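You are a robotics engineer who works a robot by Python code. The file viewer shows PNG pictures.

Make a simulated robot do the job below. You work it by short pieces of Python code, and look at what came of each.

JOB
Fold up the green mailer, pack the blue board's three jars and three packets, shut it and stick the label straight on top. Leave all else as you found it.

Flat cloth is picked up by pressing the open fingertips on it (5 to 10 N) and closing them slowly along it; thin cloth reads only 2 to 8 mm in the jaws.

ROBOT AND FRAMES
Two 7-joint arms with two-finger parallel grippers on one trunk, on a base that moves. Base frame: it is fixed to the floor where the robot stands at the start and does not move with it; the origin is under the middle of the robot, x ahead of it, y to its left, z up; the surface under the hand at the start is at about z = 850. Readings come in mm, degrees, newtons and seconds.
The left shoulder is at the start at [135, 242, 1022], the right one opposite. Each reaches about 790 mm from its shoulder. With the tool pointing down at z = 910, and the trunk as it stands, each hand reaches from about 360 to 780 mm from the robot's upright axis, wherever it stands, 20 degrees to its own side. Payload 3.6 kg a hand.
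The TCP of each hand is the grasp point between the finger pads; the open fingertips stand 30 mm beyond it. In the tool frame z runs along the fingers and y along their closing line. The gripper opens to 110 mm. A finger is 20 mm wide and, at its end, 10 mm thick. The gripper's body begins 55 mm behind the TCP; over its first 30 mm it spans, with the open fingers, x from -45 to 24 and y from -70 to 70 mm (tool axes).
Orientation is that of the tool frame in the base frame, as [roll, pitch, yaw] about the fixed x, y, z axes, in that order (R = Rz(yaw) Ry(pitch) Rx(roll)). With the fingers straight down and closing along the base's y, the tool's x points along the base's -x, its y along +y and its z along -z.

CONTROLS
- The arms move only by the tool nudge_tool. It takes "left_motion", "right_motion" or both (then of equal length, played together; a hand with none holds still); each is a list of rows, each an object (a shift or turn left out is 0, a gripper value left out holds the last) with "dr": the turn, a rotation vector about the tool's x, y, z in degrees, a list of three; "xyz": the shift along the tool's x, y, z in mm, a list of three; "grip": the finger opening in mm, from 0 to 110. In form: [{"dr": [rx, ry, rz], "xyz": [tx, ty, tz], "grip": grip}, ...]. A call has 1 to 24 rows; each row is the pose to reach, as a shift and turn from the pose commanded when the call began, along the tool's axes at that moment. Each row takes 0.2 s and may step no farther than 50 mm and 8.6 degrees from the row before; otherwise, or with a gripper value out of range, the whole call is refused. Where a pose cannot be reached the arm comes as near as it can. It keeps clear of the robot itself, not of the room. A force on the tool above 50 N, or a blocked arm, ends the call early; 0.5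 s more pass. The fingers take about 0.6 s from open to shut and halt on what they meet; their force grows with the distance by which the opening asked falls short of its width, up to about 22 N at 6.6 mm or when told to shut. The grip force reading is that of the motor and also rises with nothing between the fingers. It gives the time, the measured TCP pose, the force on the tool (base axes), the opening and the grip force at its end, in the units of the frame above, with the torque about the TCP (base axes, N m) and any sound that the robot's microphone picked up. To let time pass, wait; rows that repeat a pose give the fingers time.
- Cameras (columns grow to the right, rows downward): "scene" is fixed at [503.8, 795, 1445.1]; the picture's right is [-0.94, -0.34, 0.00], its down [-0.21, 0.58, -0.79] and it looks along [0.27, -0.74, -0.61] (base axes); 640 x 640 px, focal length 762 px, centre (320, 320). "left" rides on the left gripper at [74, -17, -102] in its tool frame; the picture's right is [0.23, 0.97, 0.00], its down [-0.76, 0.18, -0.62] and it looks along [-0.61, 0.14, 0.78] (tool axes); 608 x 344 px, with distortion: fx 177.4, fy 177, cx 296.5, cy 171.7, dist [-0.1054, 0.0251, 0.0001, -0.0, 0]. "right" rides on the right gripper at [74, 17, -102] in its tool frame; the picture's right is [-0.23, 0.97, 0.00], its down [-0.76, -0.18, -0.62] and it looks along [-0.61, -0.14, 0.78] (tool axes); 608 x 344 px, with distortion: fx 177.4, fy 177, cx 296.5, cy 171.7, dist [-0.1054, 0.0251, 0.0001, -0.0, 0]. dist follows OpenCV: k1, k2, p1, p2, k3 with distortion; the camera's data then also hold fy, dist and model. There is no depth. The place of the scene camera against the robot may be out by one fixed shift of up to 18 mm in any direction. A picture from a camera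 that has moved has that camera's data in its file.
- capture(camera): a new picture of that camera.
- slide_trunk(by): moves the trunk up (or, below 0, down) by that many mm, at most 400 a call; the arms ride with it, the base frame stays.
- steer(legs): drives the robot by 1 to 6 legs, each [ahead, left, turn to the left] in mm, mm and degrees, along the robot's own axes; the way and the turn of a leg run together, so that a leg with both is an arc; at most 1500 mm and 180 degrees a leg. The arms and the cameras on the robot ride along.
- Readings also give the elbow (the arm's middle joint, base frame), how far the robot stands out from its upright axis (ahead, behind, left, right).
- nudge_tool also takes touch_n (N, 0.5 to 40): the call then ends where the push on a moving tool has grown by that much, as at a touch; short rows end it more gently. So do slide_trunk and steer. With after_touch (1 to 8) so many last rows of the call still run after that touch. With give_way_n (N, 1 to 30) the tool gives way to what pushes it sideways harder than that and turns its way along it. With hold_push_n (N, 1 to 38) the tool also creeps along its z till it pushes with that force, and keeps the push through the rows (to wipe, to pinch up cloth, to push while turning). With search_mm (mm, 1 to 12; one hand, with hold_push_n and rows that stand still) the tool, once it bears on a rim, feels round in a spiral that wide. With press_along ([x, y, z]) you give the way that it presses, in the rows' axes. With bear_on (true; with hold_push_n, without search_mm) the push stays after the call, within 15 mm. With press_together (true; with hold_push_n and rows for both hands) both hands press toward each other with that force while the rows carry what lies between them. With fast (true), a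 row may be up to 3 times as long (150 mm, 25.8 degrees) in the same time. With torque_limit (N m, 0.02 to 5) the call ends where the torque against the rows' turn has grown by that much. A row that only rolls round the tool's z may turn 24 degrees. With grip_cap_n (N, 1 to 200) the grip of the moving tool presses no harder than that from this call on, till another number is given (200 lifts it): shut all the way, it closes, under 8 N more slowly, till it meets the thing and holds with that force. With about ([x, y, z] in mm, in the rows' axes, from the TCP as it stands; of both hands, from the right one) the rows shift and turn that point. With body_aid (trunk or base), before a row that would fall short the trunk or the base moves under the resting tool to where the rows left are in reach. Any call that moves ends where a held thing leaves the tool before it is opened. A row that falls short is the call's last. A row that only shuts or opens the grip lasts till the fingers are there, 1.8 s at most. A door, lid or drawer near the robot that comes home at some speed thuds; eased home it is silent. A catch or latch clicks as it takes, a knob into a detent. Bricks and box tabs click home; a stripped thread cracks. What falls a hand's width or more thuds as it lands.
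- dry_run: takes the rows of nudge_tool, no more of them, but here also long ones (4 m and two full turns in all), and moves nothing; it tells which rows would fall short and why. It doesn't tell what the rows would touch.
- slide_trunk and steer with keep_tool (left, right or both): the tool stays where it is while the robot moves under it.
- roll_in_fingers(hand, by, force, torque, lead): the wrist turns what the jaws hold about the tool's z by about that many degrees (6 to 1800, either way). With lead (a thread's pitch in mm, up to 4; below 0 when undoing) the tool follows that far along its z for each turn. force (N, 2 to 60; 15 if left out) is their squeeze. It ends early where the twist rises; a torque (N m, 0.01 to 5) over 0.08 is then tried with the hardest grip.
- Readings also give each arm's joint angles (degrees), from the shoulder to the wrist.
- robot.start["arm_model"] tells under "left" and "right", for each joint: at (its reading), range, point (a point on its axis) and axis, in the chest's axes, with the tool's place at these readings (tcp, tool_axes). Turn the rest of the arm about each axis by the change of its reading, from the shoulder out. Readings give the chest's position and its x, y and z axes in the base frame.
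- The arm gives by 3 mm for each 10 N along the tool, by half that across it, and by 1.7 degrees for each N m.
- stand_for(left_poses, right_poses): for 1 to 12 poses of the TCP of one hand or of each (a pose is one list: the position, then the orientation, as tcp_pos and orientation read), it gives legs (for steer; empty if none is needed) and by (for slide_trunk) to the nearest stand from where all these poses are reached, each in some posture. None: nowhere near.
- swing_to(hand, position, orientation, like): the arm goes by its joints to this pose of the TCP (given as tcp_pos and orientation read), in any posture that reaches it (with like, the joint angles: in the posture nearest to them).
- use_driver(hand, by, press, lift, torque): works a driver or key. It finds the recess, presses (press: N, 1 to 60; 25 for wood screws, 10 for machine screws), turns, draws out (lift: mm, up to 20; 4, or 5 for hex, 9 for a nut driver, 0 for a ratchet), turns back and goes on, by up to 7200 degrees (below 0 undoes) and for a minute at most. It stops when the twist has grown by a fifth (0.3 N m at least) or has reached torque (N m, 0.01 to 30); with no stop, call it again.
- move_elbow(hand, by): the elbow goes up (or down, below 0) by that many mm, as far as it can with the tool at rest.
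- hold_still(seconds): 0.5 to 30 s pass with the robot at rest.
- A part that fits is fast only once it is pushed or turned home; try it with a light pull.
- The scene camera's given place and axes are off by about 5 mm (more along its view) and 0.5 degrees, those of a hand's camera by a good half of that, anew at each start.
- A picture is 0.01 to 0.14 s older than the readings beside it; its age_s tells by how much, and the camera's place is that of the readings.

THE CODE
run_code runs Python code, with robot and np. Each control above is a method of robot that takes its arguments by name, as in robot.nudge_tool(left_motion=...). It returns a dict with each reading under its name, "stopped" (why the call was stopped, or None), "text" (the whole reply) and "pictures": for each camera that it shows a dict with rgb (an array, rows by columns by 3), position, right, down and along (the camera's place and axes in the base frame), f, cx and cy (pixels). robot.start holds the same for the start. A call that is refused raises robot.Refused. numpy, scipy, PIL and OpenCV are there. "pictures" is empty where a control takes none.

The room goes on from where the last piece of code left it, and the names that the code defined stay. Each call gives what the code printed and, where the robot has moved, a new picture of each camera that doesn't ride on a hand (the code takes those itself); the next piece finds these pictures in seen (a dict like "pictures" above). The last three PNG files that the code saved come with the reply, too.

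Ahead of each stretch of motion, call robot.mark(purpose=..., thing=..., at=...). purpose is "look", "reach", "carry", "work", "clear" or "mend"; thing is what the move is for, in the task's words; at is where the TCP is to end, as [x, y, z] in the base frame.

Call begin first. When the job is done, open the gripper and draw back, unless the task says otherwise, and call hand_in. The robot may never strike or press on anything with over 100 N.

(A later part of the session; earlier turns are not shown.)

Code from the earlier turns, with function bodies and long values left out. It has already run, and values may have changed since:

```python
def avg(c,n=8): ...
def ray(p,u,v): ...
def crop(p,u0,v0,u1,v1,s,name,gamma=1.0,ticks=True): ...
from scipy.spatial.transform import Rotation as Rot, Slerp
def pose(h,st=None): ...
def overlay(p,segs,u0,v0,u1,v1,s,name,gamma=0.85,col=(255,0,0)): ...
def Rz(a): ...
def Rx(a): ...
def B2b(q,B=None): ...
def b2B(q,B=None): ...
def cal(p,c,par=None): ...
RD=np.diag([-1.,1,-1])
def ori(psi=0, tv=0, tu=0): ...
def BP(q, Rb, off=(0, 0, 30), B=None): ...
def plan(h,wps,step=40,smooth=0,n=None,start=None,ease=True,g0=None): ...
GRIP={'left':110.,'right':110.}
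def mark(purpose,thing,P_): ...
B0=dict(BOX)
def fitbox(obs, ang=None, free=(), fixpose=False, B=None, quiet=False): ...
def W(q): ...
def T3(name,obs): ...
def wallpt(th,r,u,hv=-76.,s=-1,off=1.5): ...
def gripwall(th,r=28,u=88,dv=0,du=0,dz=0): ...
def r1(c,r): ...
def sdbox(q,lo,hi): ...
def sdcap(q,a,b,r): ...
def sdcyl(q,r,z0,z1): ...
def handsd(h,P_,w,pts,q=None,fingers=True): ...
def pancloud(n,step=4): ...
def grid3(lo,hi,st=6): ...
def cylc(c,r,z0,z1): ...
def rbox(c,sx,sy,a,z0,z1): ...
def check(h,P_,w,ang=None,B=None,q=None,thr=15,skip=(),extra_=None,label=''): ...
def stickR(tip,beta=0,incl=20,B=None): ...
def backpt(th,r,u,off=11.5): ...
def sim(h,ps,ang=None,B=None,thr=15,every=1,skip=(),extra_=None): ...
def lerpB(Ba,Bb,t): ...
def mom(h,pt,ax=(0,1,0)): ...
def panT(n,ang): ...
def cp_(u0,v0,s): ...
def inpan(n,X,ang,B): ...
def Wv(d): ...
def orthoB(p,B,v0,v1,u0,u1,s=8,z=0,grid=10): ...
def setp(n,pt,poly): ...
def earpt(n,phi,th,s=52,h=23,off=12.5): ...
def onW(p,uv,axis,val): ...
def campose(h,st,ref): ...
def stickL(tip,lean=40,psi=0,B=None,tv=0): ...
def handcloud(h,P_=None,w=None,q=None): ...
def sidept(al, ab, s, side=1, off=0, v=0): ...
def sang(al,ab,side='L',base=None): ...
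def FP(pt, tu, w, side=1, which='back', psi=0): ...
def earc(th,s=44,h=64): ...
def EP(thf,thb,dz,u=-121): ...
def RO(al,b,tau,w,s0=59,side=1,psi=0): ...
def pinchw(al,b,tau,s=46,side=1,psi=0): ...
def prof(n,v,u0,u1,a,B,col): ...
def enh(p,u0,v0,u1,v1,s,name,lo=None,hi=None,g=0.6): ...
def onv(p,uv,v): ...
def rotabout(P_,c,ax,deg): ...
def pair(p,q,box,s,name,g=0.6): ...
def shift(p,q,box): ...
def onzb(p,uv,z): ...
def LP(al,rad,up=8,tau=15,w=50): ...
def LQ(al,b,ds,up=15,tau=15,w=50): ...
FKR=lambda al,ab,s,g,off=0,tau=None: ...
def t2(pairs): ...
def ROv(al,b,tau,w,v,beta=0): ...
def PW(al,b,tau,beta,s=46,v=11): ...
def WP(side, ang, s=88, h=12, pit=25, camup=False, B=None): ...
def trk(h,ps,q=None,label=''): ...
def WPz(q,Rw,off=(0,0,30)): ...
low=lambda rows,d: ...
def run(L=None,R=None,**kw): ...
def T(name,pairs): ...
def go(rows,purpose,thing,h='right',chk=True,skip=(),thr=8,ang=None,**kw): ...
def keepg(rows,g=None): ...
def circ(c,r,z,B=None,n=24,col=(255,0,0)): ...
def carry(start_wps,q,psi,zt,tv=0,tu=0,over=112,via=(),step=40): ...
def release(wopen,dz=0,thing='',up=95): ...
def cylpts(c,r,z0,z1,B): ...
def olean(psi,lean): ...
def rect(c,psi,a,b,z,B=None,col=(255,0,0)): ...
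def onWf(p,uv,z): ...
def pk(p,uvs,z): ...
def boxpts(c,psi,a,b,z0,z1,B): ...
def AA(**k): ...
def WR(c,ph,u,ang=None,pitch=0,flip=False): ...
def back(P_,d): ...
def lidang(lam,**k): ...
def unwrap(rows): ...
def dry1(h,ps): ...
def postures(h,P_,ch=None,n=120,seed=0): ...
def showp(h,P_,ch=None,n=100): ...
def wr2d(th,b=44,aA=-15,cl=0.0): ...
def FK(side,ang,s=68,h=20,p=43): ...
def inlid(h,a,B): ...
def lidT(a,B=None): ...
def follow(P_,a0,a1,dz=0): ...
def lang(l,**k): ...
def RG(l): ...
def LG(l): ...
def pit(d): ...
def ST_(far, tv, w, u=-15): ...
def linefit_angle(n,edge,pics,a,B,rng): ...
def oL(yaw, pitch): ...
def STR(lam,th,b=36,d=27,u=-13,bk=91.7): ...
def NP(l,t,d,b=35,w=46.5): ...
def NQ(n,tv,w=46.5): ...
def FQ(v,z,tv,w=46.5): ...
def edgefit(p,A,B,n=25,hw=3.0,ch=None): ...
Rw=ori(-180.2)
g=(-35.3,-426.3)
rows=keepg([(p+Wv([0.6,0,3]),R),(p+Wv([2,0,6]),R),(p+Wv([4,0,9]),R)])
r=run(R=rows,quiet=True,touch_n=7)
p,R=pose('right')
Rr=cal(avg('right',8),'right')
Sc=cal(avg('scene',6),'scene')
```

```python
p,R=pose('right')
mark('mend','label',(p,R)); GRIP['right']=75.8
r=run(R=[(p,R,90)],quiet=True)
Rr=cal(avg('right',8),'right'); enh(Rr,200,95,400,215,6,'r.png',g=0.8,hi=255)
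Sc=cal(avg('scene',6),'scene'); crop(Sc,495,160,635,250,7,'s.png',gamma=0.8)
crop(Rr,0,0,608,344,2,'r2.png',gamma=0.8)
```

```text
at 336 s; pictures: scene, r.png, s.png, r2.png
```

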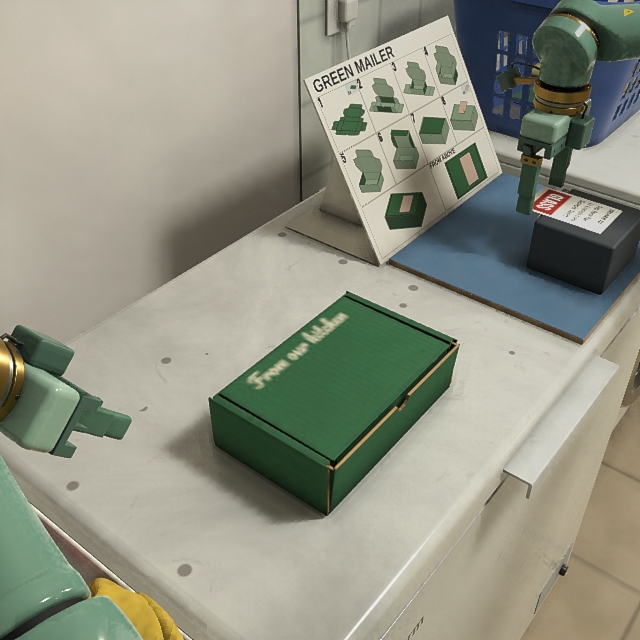

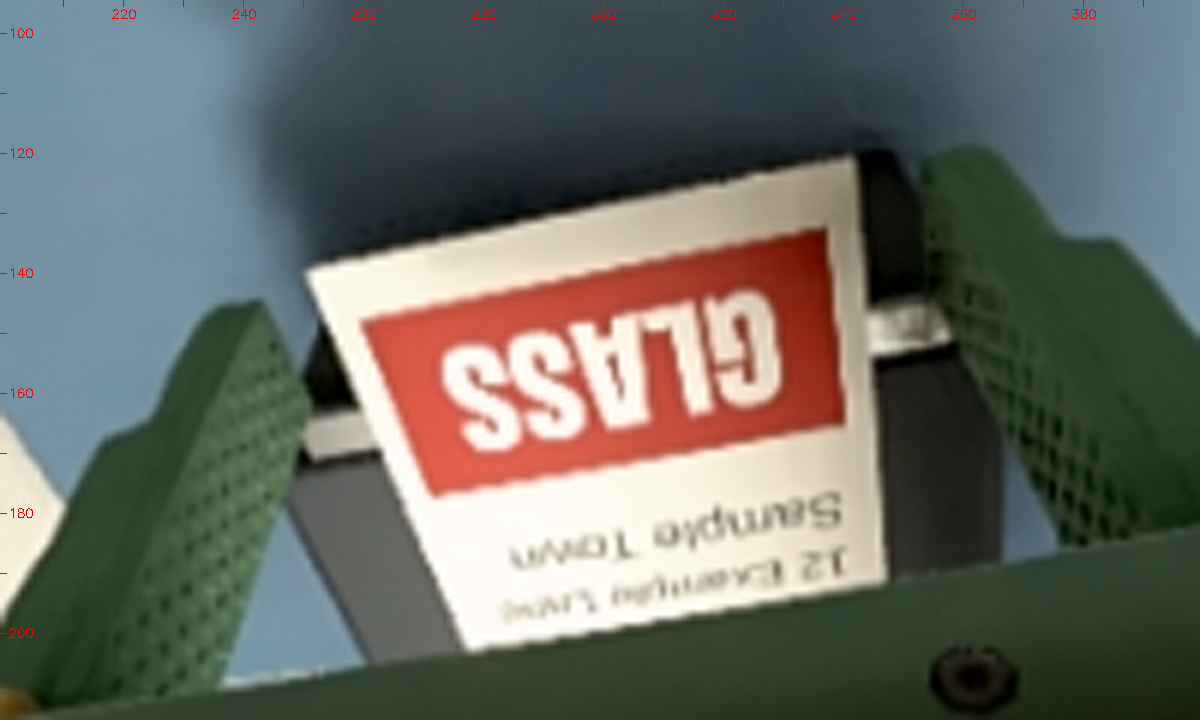

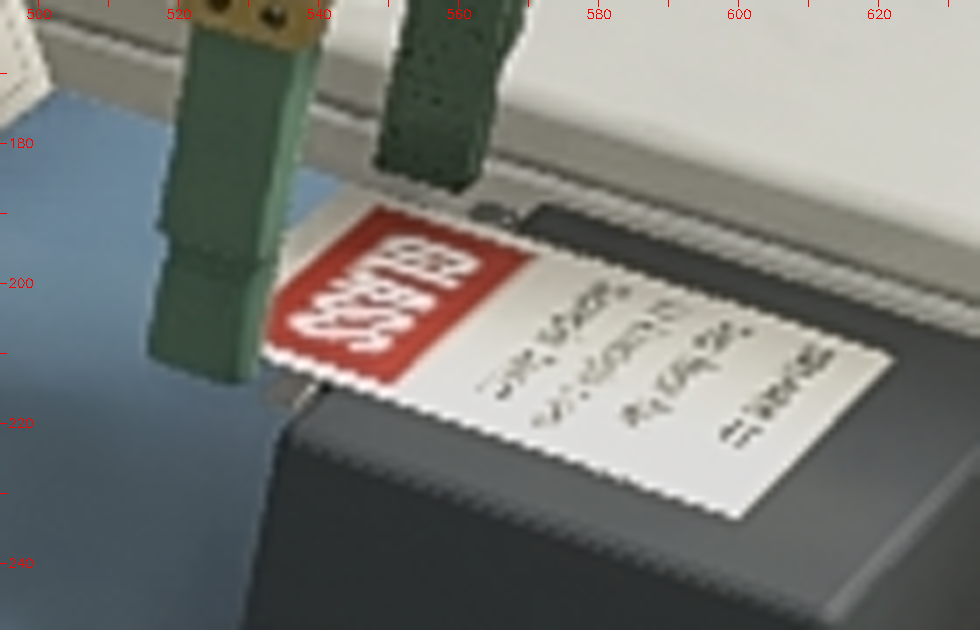

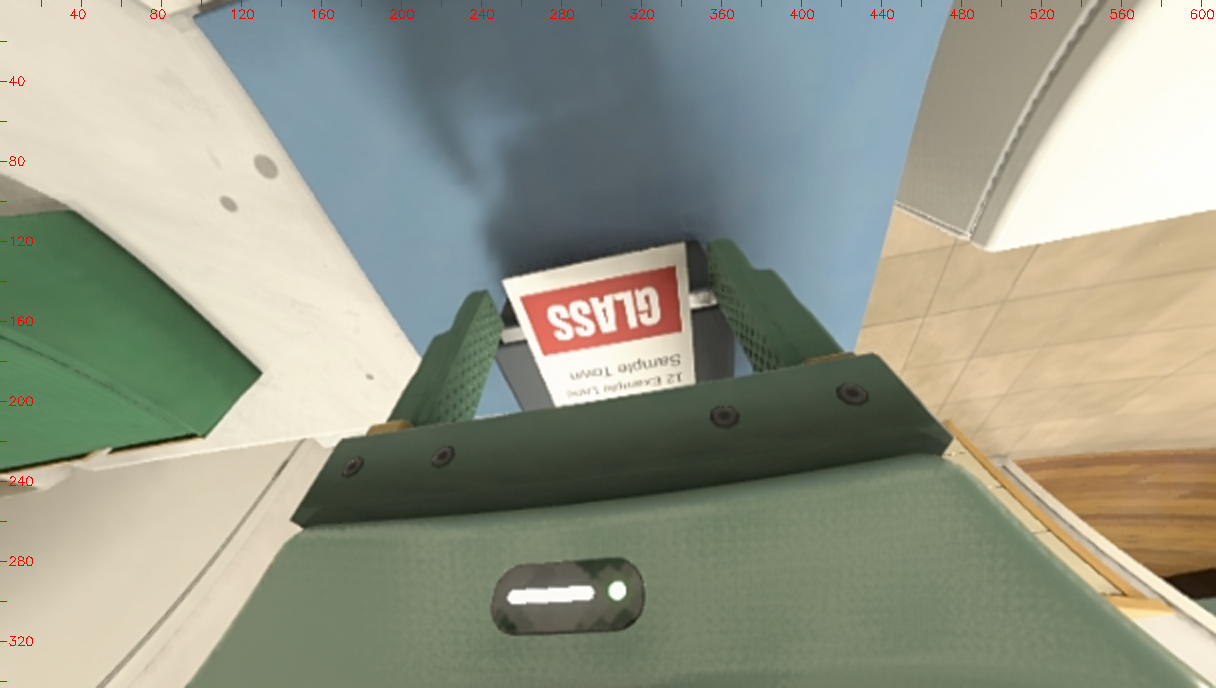

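```python
crop(Sc,440,0,640,230,4.5,'s.png',gamma=0.9); crop(Rr,430,0,608,140,6,'r.png',gamma=1.3)
def plane(p,a,b):
    o,d1=ray(p,*a); _,d2=ray(p,*b); n=np.cross(d1,d2); return o,n/np.linalg.norm(n)
cands={
 'right side':WPz((-35.5,-410,84.5),Rx(90)@Rz(0)@RD),
 'right side cam away':WPz((-35.5,-410,84.5),Rx(90)@Rz(180)@RD),
 'far45':WPz((-38,-426,80),ori(-90,45,0)),'far55':WPz((-38,-426,80),ori(-90,55,0)),'far35':WPz((-38,-426,80),ori(-90,35,0)),
 'far45b':WPz((-38,-426,80),ori(-270,45,0))}
for k,P_ in cands.items():
    e=Rot.from_matrix(P_[1]).as_euler('xyz',degrees=True)
    s=robot.stand_for(right_poses=[[float(x) for x in np.r_[P_[0],e]]]); print(k,(Rz(-B0['yaw'])@P_[1][:,2]).round(2),s['text'][:200])
```

```text
right side [-0.  1. -0.] legs: [[75.0, -75.0, 0.0]]
by: -100.0
right side cam away [-0.  1. -0.] legs: [[75.0, -75.0, 0.0]]
by: -100.0
far45 [-0.71  0.   -0.71] legs: [[75.0, -75.0, 0.0], [0.0, 0.0, 15.0]]
by: 0.0
far55 [-0.82  0.   -0.57] legs: [[75.0, -75.0, 0.0], [0.0, 0.0, 15.0]]
by: -100.0
far35 [-0.57  0.   -0.82] legs: [[75.0, -75.0, 0.0]]
by: -100.0
far45b [-0.71  0.   -0.71] legs: [[75.0, -75.0, 0.0], [0.0, 0.0, 15.0]]
by: 0.0
at 336 s; pictures: scene, s.png, r.png
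```

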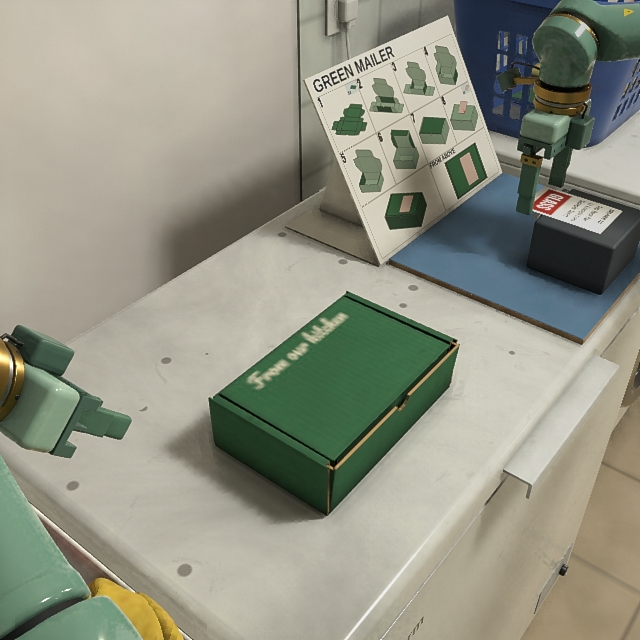

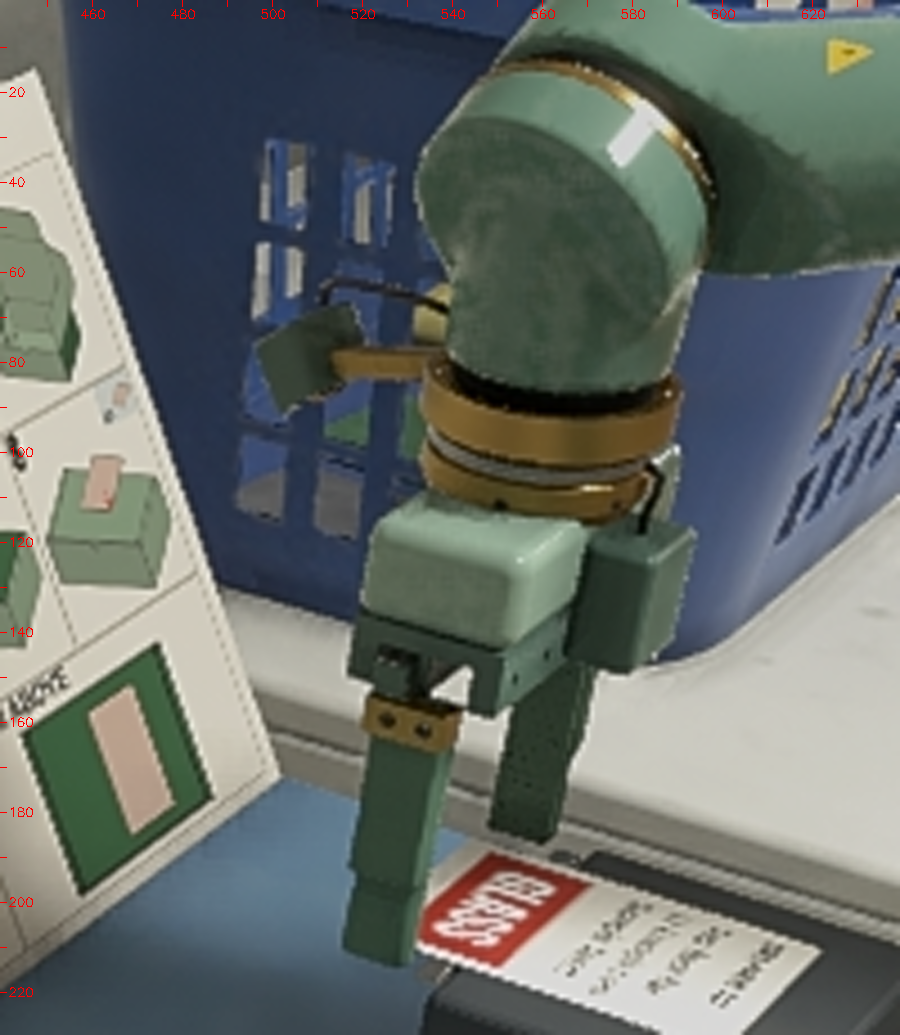

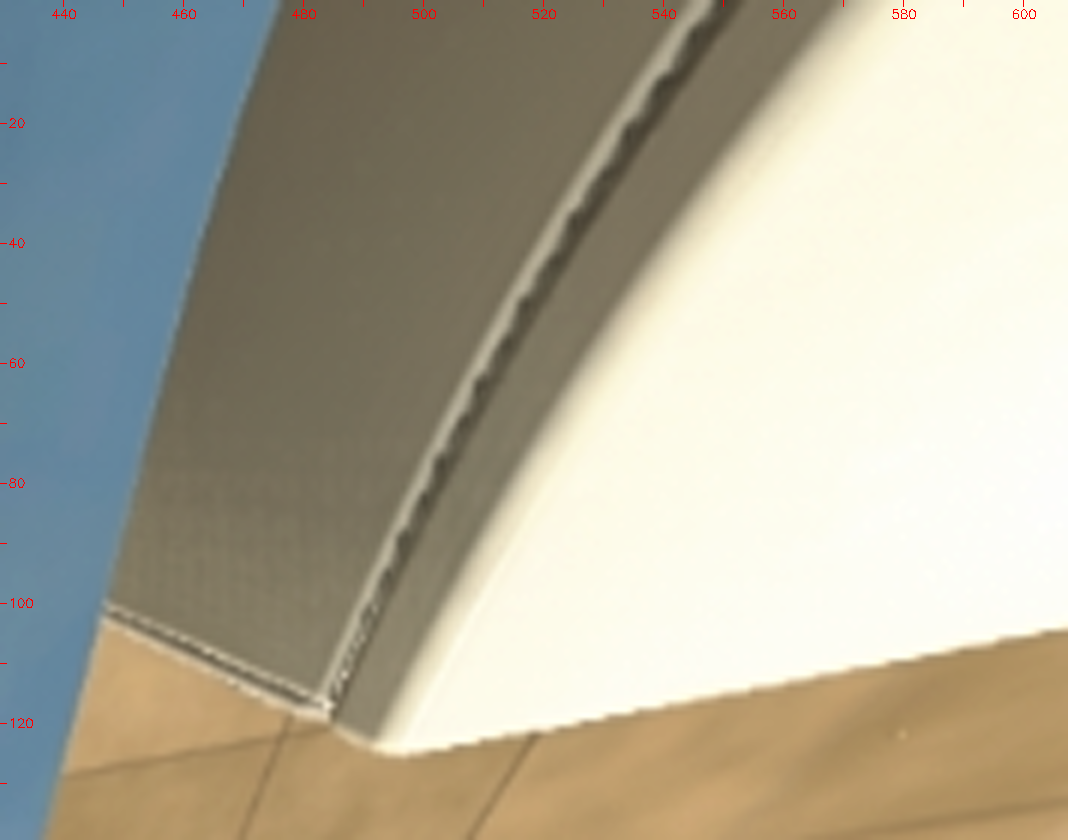

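```python
up=WPz((-30,-426,130),ori(-180))
for psi in(-90,-270):
    for tv in(25,32,38,45):
        mid=WPz((-15,-426,125),ori((psi-180)/2,tv/2,0)); 
        print(psi,tv,end=' '); dry1('right',[up,mid,WPz((-20,-426,115),ori(psi,tv,0)),WPz((-43,-426,87),ori(psi,tv,0))])
o1,n1=plane(Sc,(495,147),(640,193)); o2,n2=plane(Rr,(503,105),(560,12))
A=np.array([n1,n2,Wv([1,0,0])]); 
for v in(-100,0,100): print('edge',W(np.linalg.solve(A,[n1@o1,n2@o2,Wv([1,0,0])@B2b((v,0,0),B0)])))
print(onW(Rr,(495,125),2,5))
for uv in((490,130),(560,147),(580,147),(600,143),(640,109)): print(uv,onW(Sc,uv,2,5))
```

```text
-90 25 every row is in reach
-90 32 every row is in reach
-90 38 right hand would fall short: row 3 (row 3: joint 3, 6 at its end (1 is at the shoulder); short by 4.0 mm and 12.0 degrees; another posture of the arm reaches the last pose; with body_aid the robot looks for a place from which the rows are in reach)
-90 45 right hand would fall short: row 3, 4 (row 3: joint 3, 6 at its end (1 is at the shoulder); short by 10.0 mm and 27.0 degrees; the last pose is in reach with the trunk moved by -50.0 mm; with body_aid the robot looks for a place from which the rows are in reach)
-270 25 every row is in reach
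-270 32 every row is in reach
-270 38 right hand would fall short: row 3 (row 3: joint 3, 6 at its end (1 is at the shoulder); short by 4.0 mm and 8.0 degrees; another posture of the arm reaches the last pose; with body_aid the robot looks for a place from which the rows are in reach)
-270 45 right hand would fall short: row 3, 4 (row 3: joint 3, 6 at its end (1 is at the shoulder); short by 8.0 mm and 24.0 degrees; the last pose is in reach with the trunk moved by -50.0 mm; with body_aid the robot looks for a place from which the rows are in reach)
edge [-100.  -683.     7.4]
edge [   0.  -670.7   14.8]
edge [ 100.  -658.5   22.2]
[-110. -688.    5.]
(490, 130) [ 209. -754.    5.]
(560, 147) [  75. -768.    5.]
(580, 147) [  47. -790.    5.]
(600, 143) [  25. -829.    5.]
(640, 109) [   26. -1031.     5.]
at 336 s; pictures: scene
```

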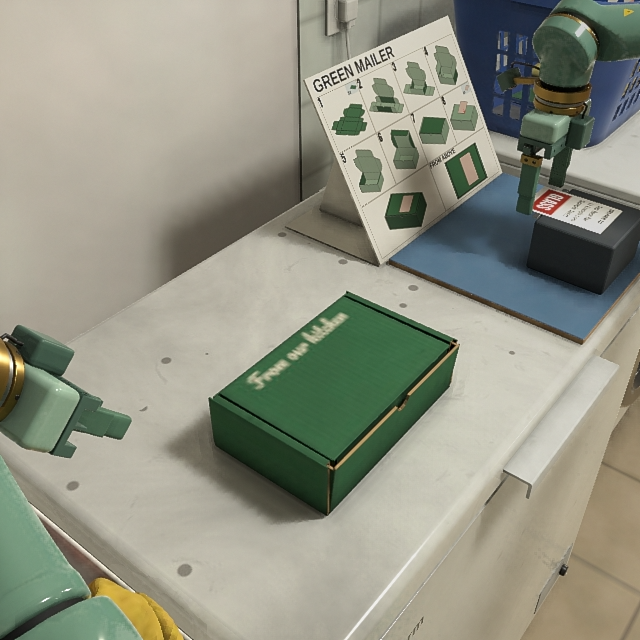

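```python
TV=33; Rs_=ori(-90,TV,0); UL=-426.2
dd=np.array([-np.sin(np.radians(TV)),0,-np.cos(np.radians(TV))]); cc_=np.array([-np.cos(np.radians(TV)),0,np.sin(np.radians(TV))])
Tl=np.array([-34.2,UL,65]); CE=Tl+23*cc_; print('entry centre',CE,'upper',Tl+46*cc_,'pad crosses at',Tl[0]+(84.5-65)*np.tan(np.radians(TV)))
p,R=pose('right')
wps=[(p+[0,0,22],R,90),WPz((-33,UL,118),ori(-160,6,0))+(80,),WPz((-34,UL,116),ori(-105,28,0))+(50,),WPz(CE-33*dd,Rs_)+(46,)]
rows=plan('right',wps,step=42,smooth=6)
rows=[(x[0],x[1],None if i<3 else 46) for i,x in enumerate(rows)]
print(len(rows))
dry1('right',[x[:2] for x in rows]+[WPz(CE,Rs_),WPz((-50,UL,97),Rs_),WPz((-62,UL,140),ori(-90,28,0)),WPz((-62,UL,185),ori(-90,20,0))])
check('right',WPz(CE,Rs_),46,thr=25)
r=go(rows,'reach','label',thr=8)
Rr=cal(avg('right',8),'right'); overlay(Rr,rect((-81,UL),0,76.5,114,84.5),170,60,430,230,4.5,'r.png')
Sc=cal(avg('scene',6),'scene'); crop(Sc,470,130,635,250,6,'s.png',gamma=0.8)
```

```text
entry centre [ -53.49 -426.2    77.53] upper [ -72.78 -426.2    90.05] pad crosses at -21.536551932648546
14
every row is in reach
 label/fing:1 disp/fing:5
reach label t 339.5 tipW [ -32.9 -425.9  104.5] box [  -9.6 -440.4  104.5] w 45.7 gf 0.0 F [-0.1  0.4 -1.5] [ 116   32 -136   39 -110  144 -150]
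at 339 s; pictures: scene, r.png, s.png
```

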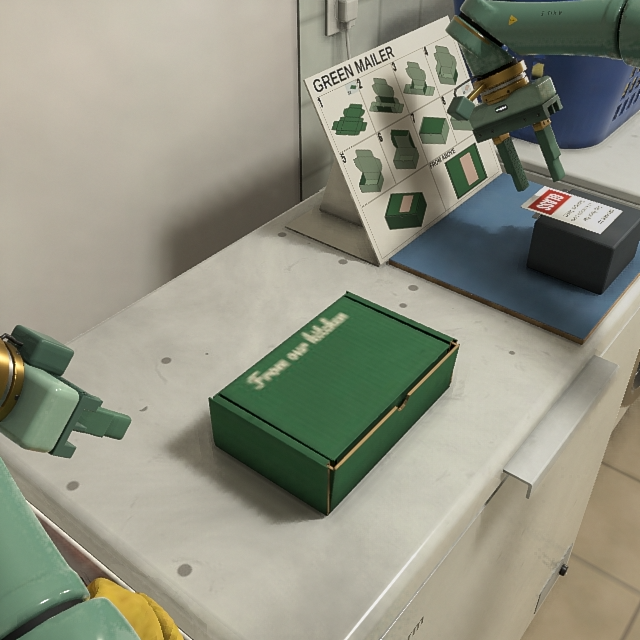

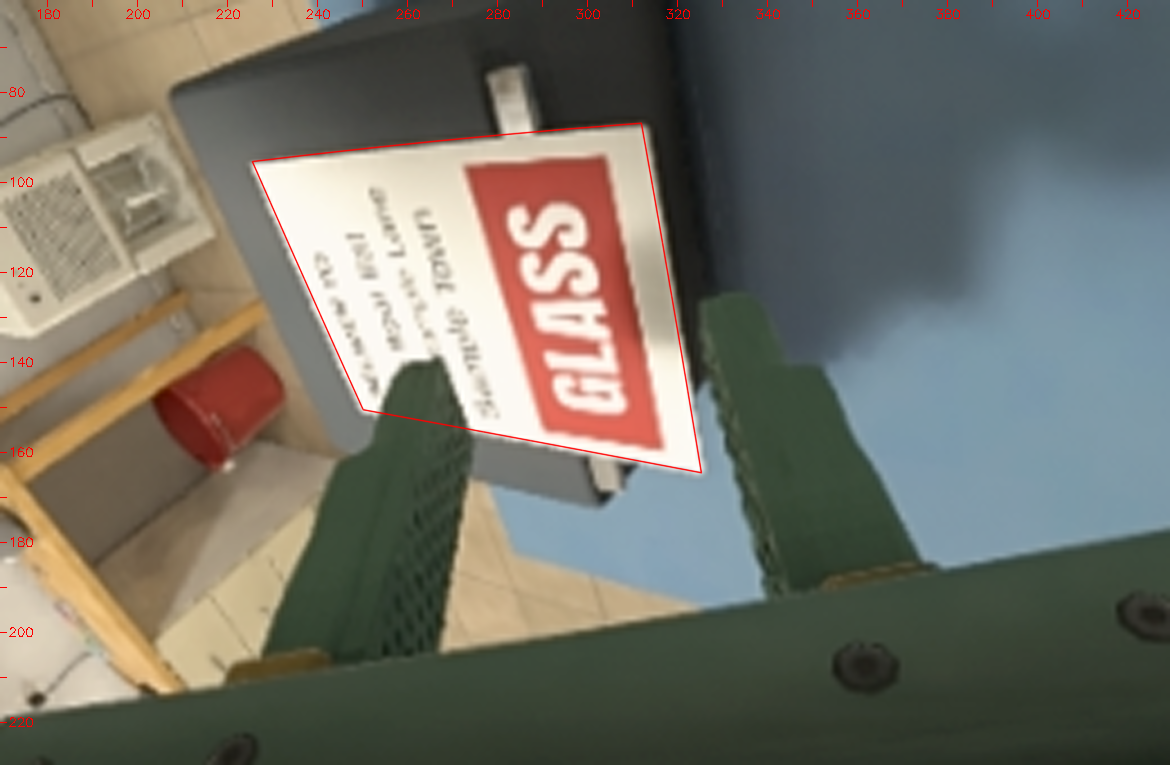

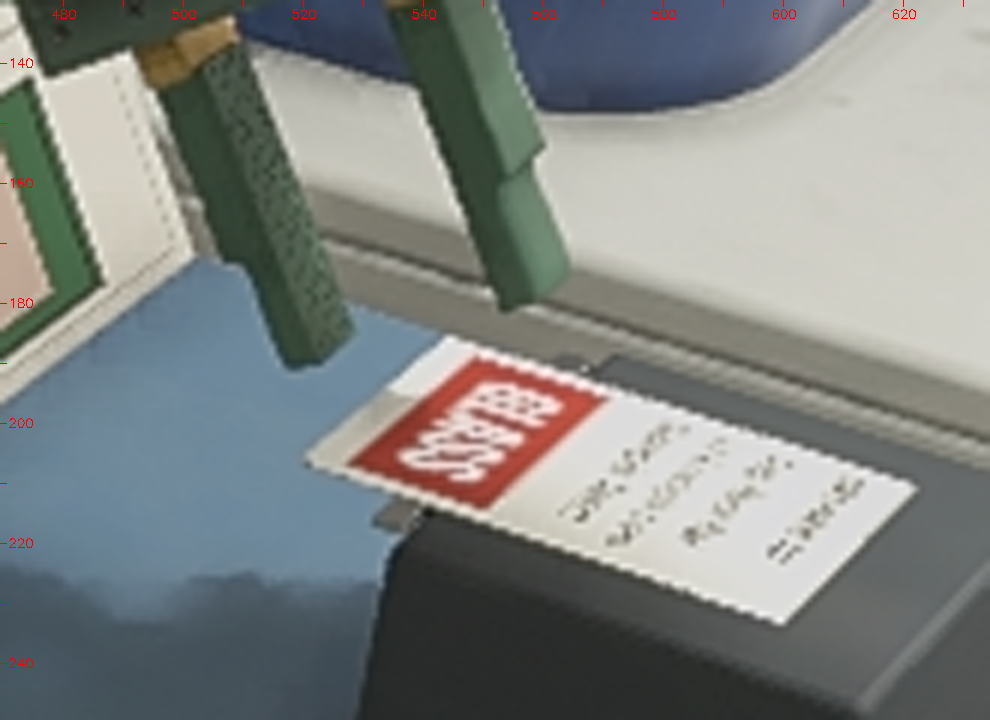

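```python
rows=keepg([WPz(CE-14*dd+[1,0,0],Rs_),WPz(CE+[0.5,0,0],Rs_),WPz(CE+[-0.5,0,1],Rs_),WPz(CE+[0,0,10],Rs_),WPz((-52,UL,97),Rs_)])
mark('reach','label',rows[-1]); r=run(R=rows,quiet=True)
p,R=pose('right'); print('tip',b2B(p+30*R[:,2],B0).round(2),r['right_width'],r['right_contact_force'])
Rr=cal(avg('right',8),'right'); overlay(Rr,rect((-81,UL),0,76.5,114,84.5),170,60,430,230,4.5,'r.png')
Sc=cal(avg('scene',6),'scene'); crop(Sc,470,130,635,250,6,'s.png',gamma=0.8)
```

```text
tip [ -53.03 -427.38   95.57] 45.7 [0.4, -0.4, -0.1]
at 341 s; pictures: scene, r.png, s.png
```

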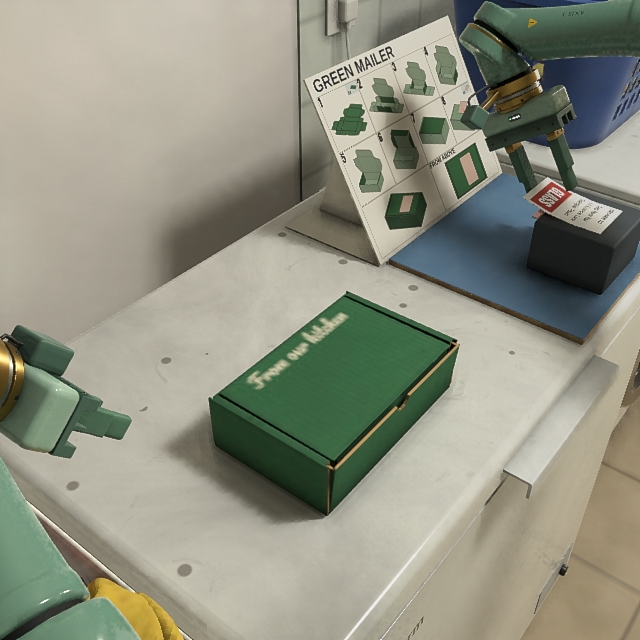

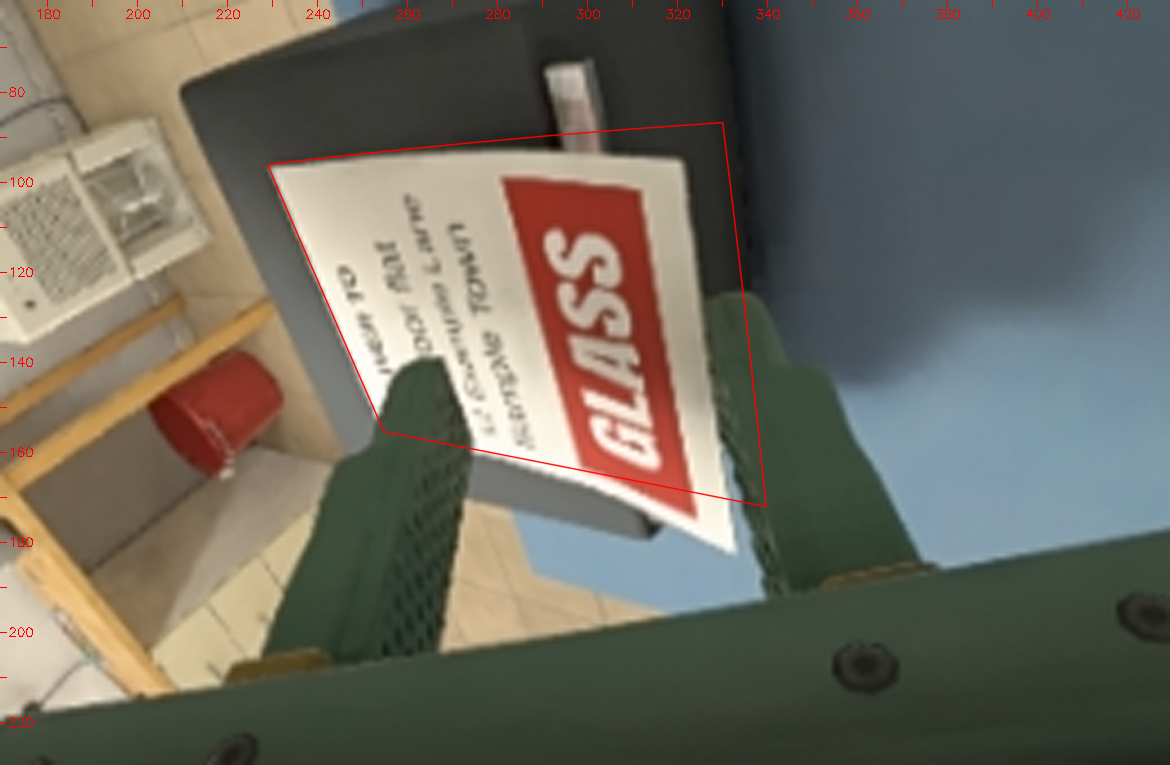

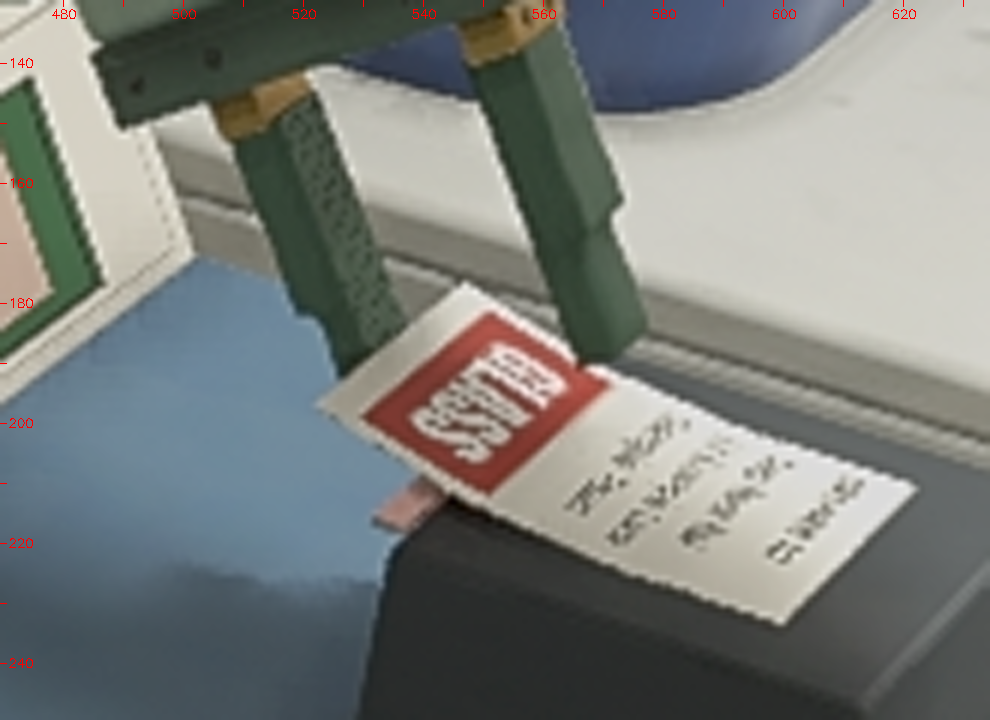

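```python
GRIP['right']=46
rows=[WPz((-52,UL-0.5,97),Rs_)+(36,),WPz((-50.5,UL-0.3,97.5),Rs_)+(24,),WPz((-50,UL-0.3,97.5),Rs_)+(12,)]
r=run(R=rows,quiet=True)
p,R=pose('right'); print('tip',b2B(p+30*R[:,2],B0).round(2),r['right_width'],r['right_contact_force'])
Rr=cal(avg('right',8),'right'); crop(Rr,200,70,380,220,6,'r.png')
Sc=cal(avg('scene',6),'scene'); crop(Sc,490,140,635,250,7,'s.png',gamma=0.8)
```

```text
tip [ -48.74 -426.13   98.71] 11.9 [0.6, -0.2, -0.2]
at 342 s; pictures: scene, r.png, s.png
```

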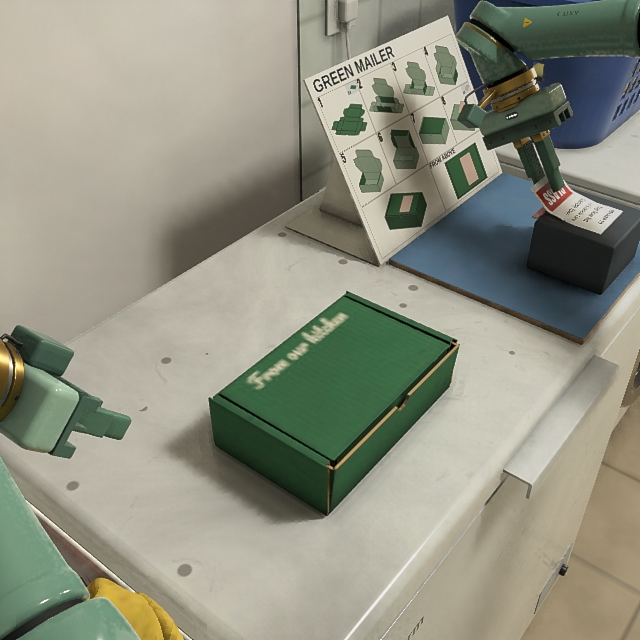

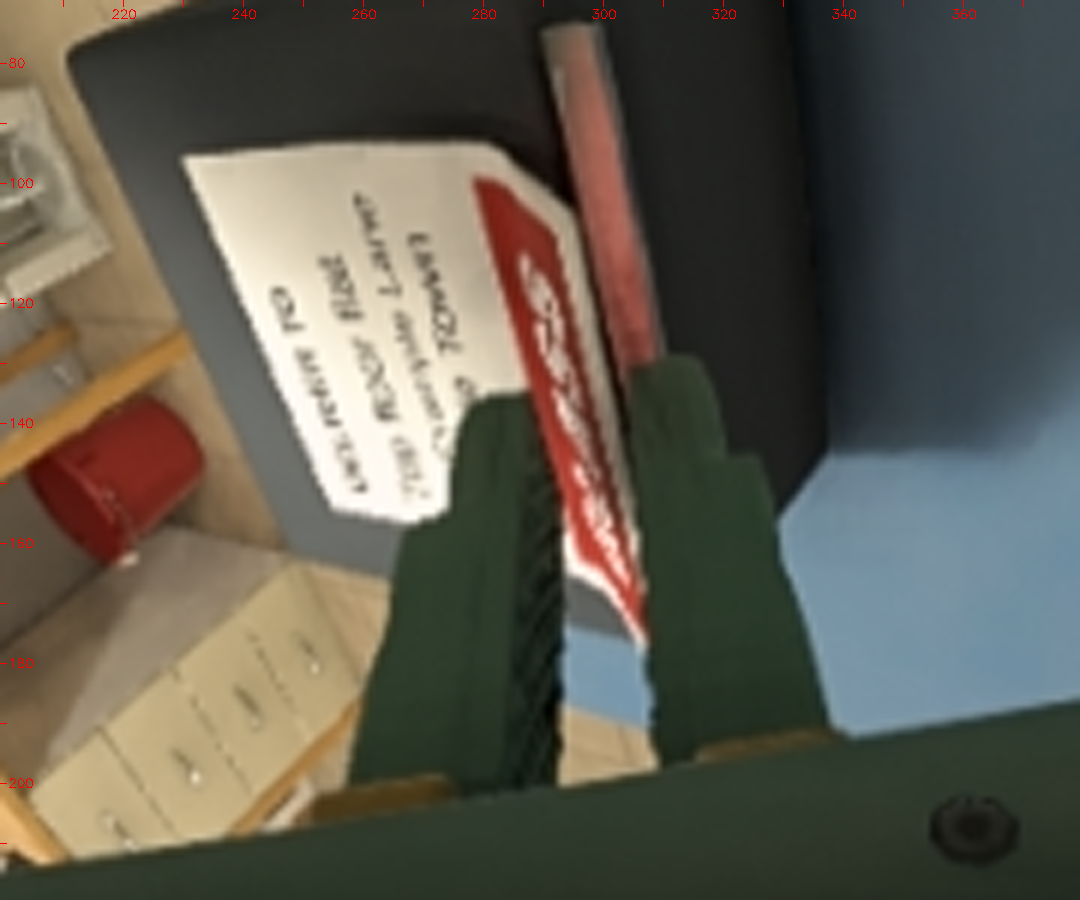

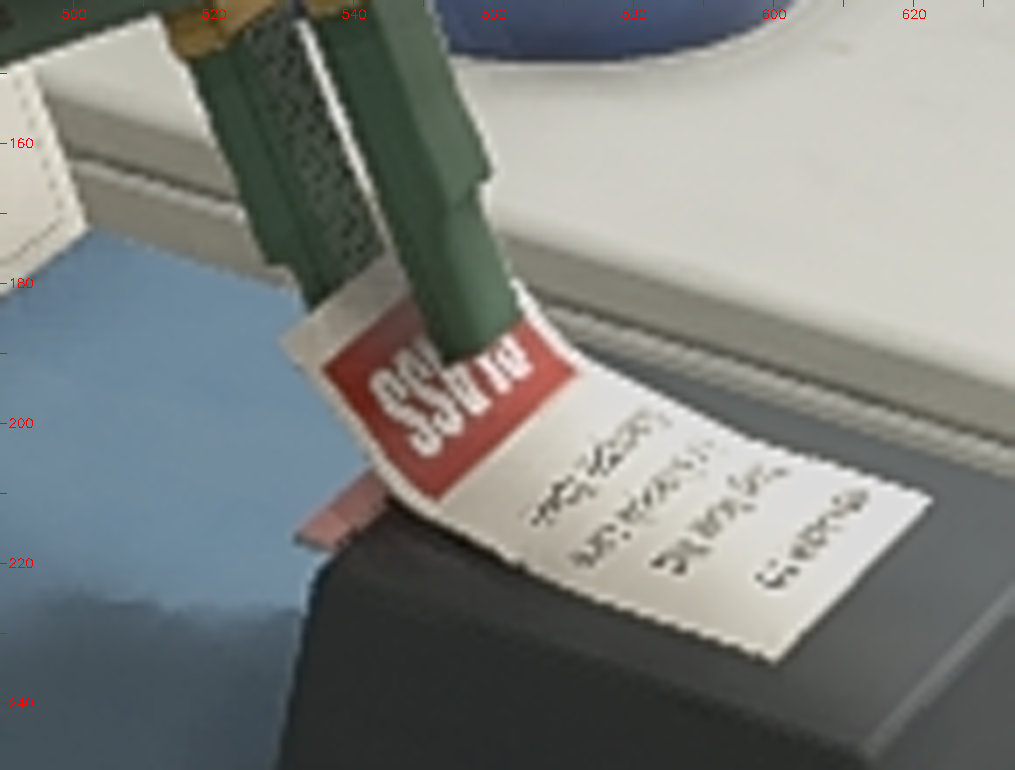

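```python
p,R=pose('right')
r=run(R=[(p,R,0)],quiet=True); print(r['right_width'],r['right_gripper_force'],r['right_contact_force'])
Rg=cal(avg('right',6),'right'); Sg=cal(avg('scene',6),'scene'); PG=pose('right')
t0=b2B(PG[0]+30*PG[1][:,2],B0); print(t0)
rows=keepg([WPz(t0+[-1,0,6],ori(-90,32,0)),WPz(t0+[-3,0,15],ori(-90,31,0)),WPz(t0+[-5,0,25],ori(-90,30,0))])
mark('work','label',rows[-1]); r=run(R=rows,quiet=True)
p,R=pose('right'); print('tip',b2B(p+30*R[:,2],B0).round(2),r['right_width'],r['right_gripper_force'],Rz(-B0['yaw'])@np.array(r['right_contact_force']))
Rr=cal(avg('right',8),'right'); pair(Rg,Rr,(200,70,380,220),4,'r.png',g=1)
Sc=cal(avg('scene',6),'scene'); pair(Sg,Sc,(500,130,635,250),5,'s.png',g=0.8)
```

```text
0.2 22.0 [-0.4, 0.5, 0.6]
[ -49.35 -426.01   99.04]
tip [ -54.12 -424.45  123.99] 0.3 22.2 [-0.13  0.06  0.1 ]
at 343 s; pictures: scene, r.png, s.png
```

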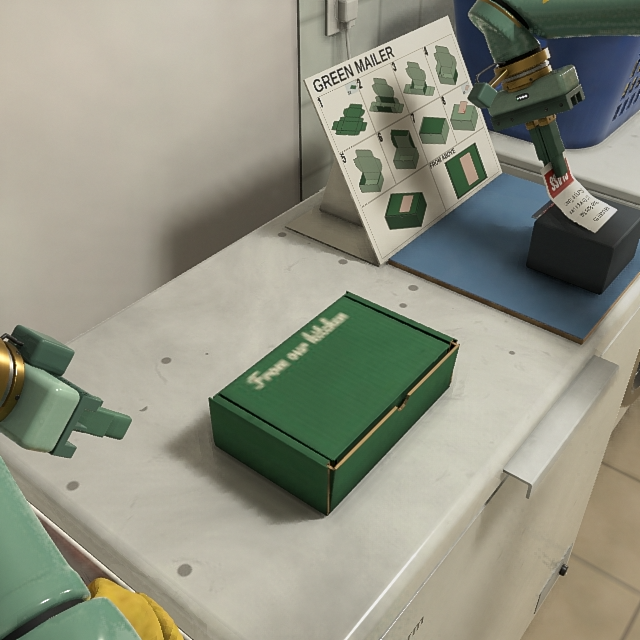

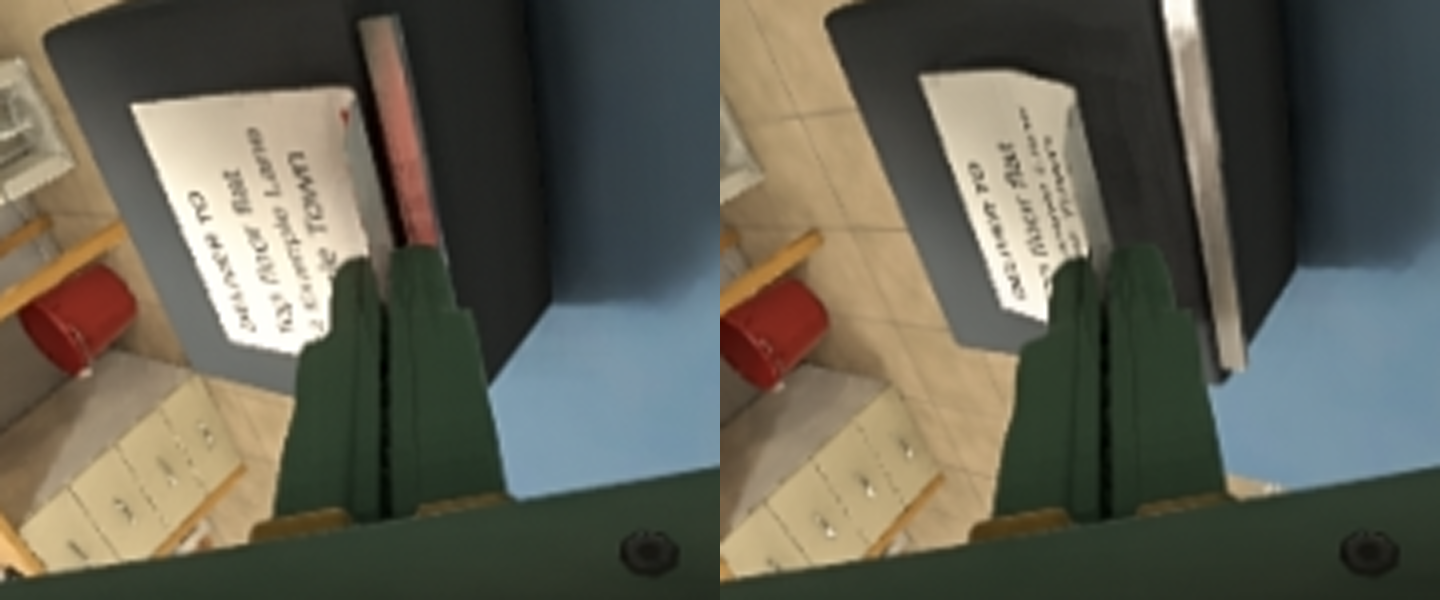

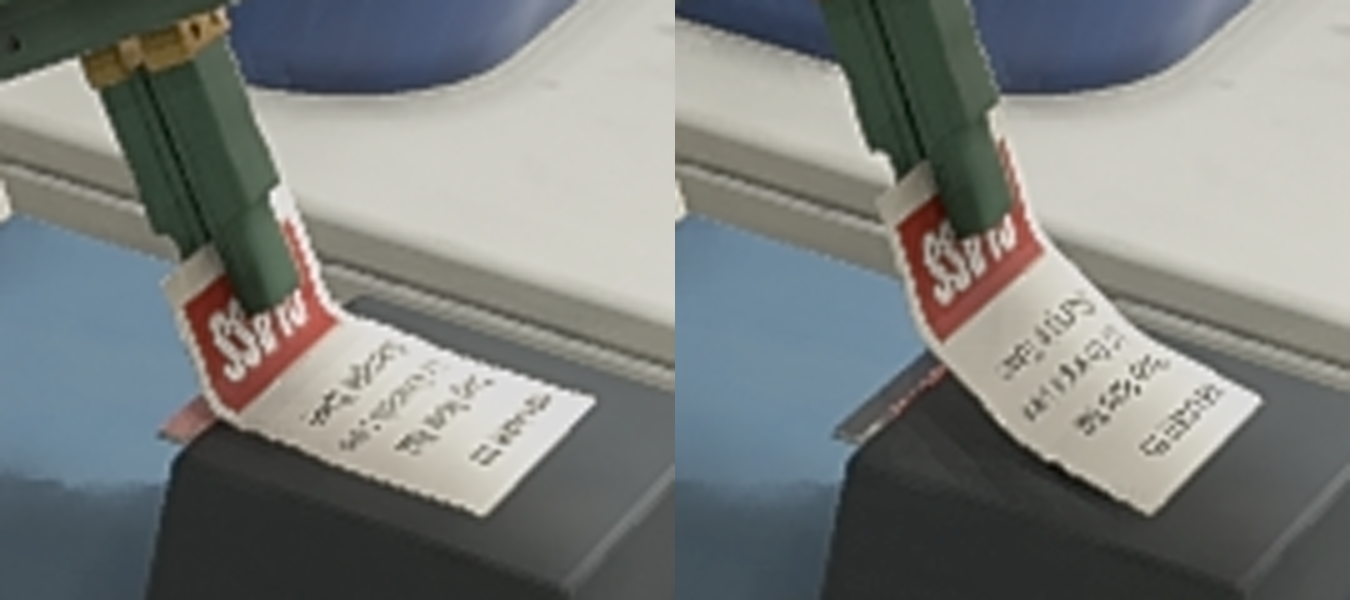

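```python
wps=[WPz((-62,-425,160),ori(-90,24,0)),WPz((-62,-420,196),ori(-90,16,0)),WPz((-58,-300,205),ori(-90,14,0)),BP((-5,-60,205),ori(-90,18,0)),BP((0,0,195),ori(-90,18,0))]
rows=keepg(plan('right',wps,step=36,smooth=10))
print(len(rows)); dry1('right',[x[:2] for x in rows])
mark('carry','label',rows[-1]); r=run(R=rows[:3],quiet=True)
p,R=pose('right'); print('tip',b2B(p+30*R[:,2],B0).round(2),r['right_width'],r['right_gripper_force'],Rz(-B0['yaw'])@np.array(r['right_contact_force']))
Rr=cal(avg('right',8),'right'); crop(Rr,200,60,380,220,5,'r.png')
Sc=cal(avg('scene',6),'scene'); crop(Sc,510,90,640,240,6,'s.png',gamma=0.8)
```

```text
16
every row is in reach
tip [ -63.75 -412.45  194.09] 0.3 22.3 [0.22 0.29 0.2 ]
at 344 s; pictures: scene, r.png, s.png
```

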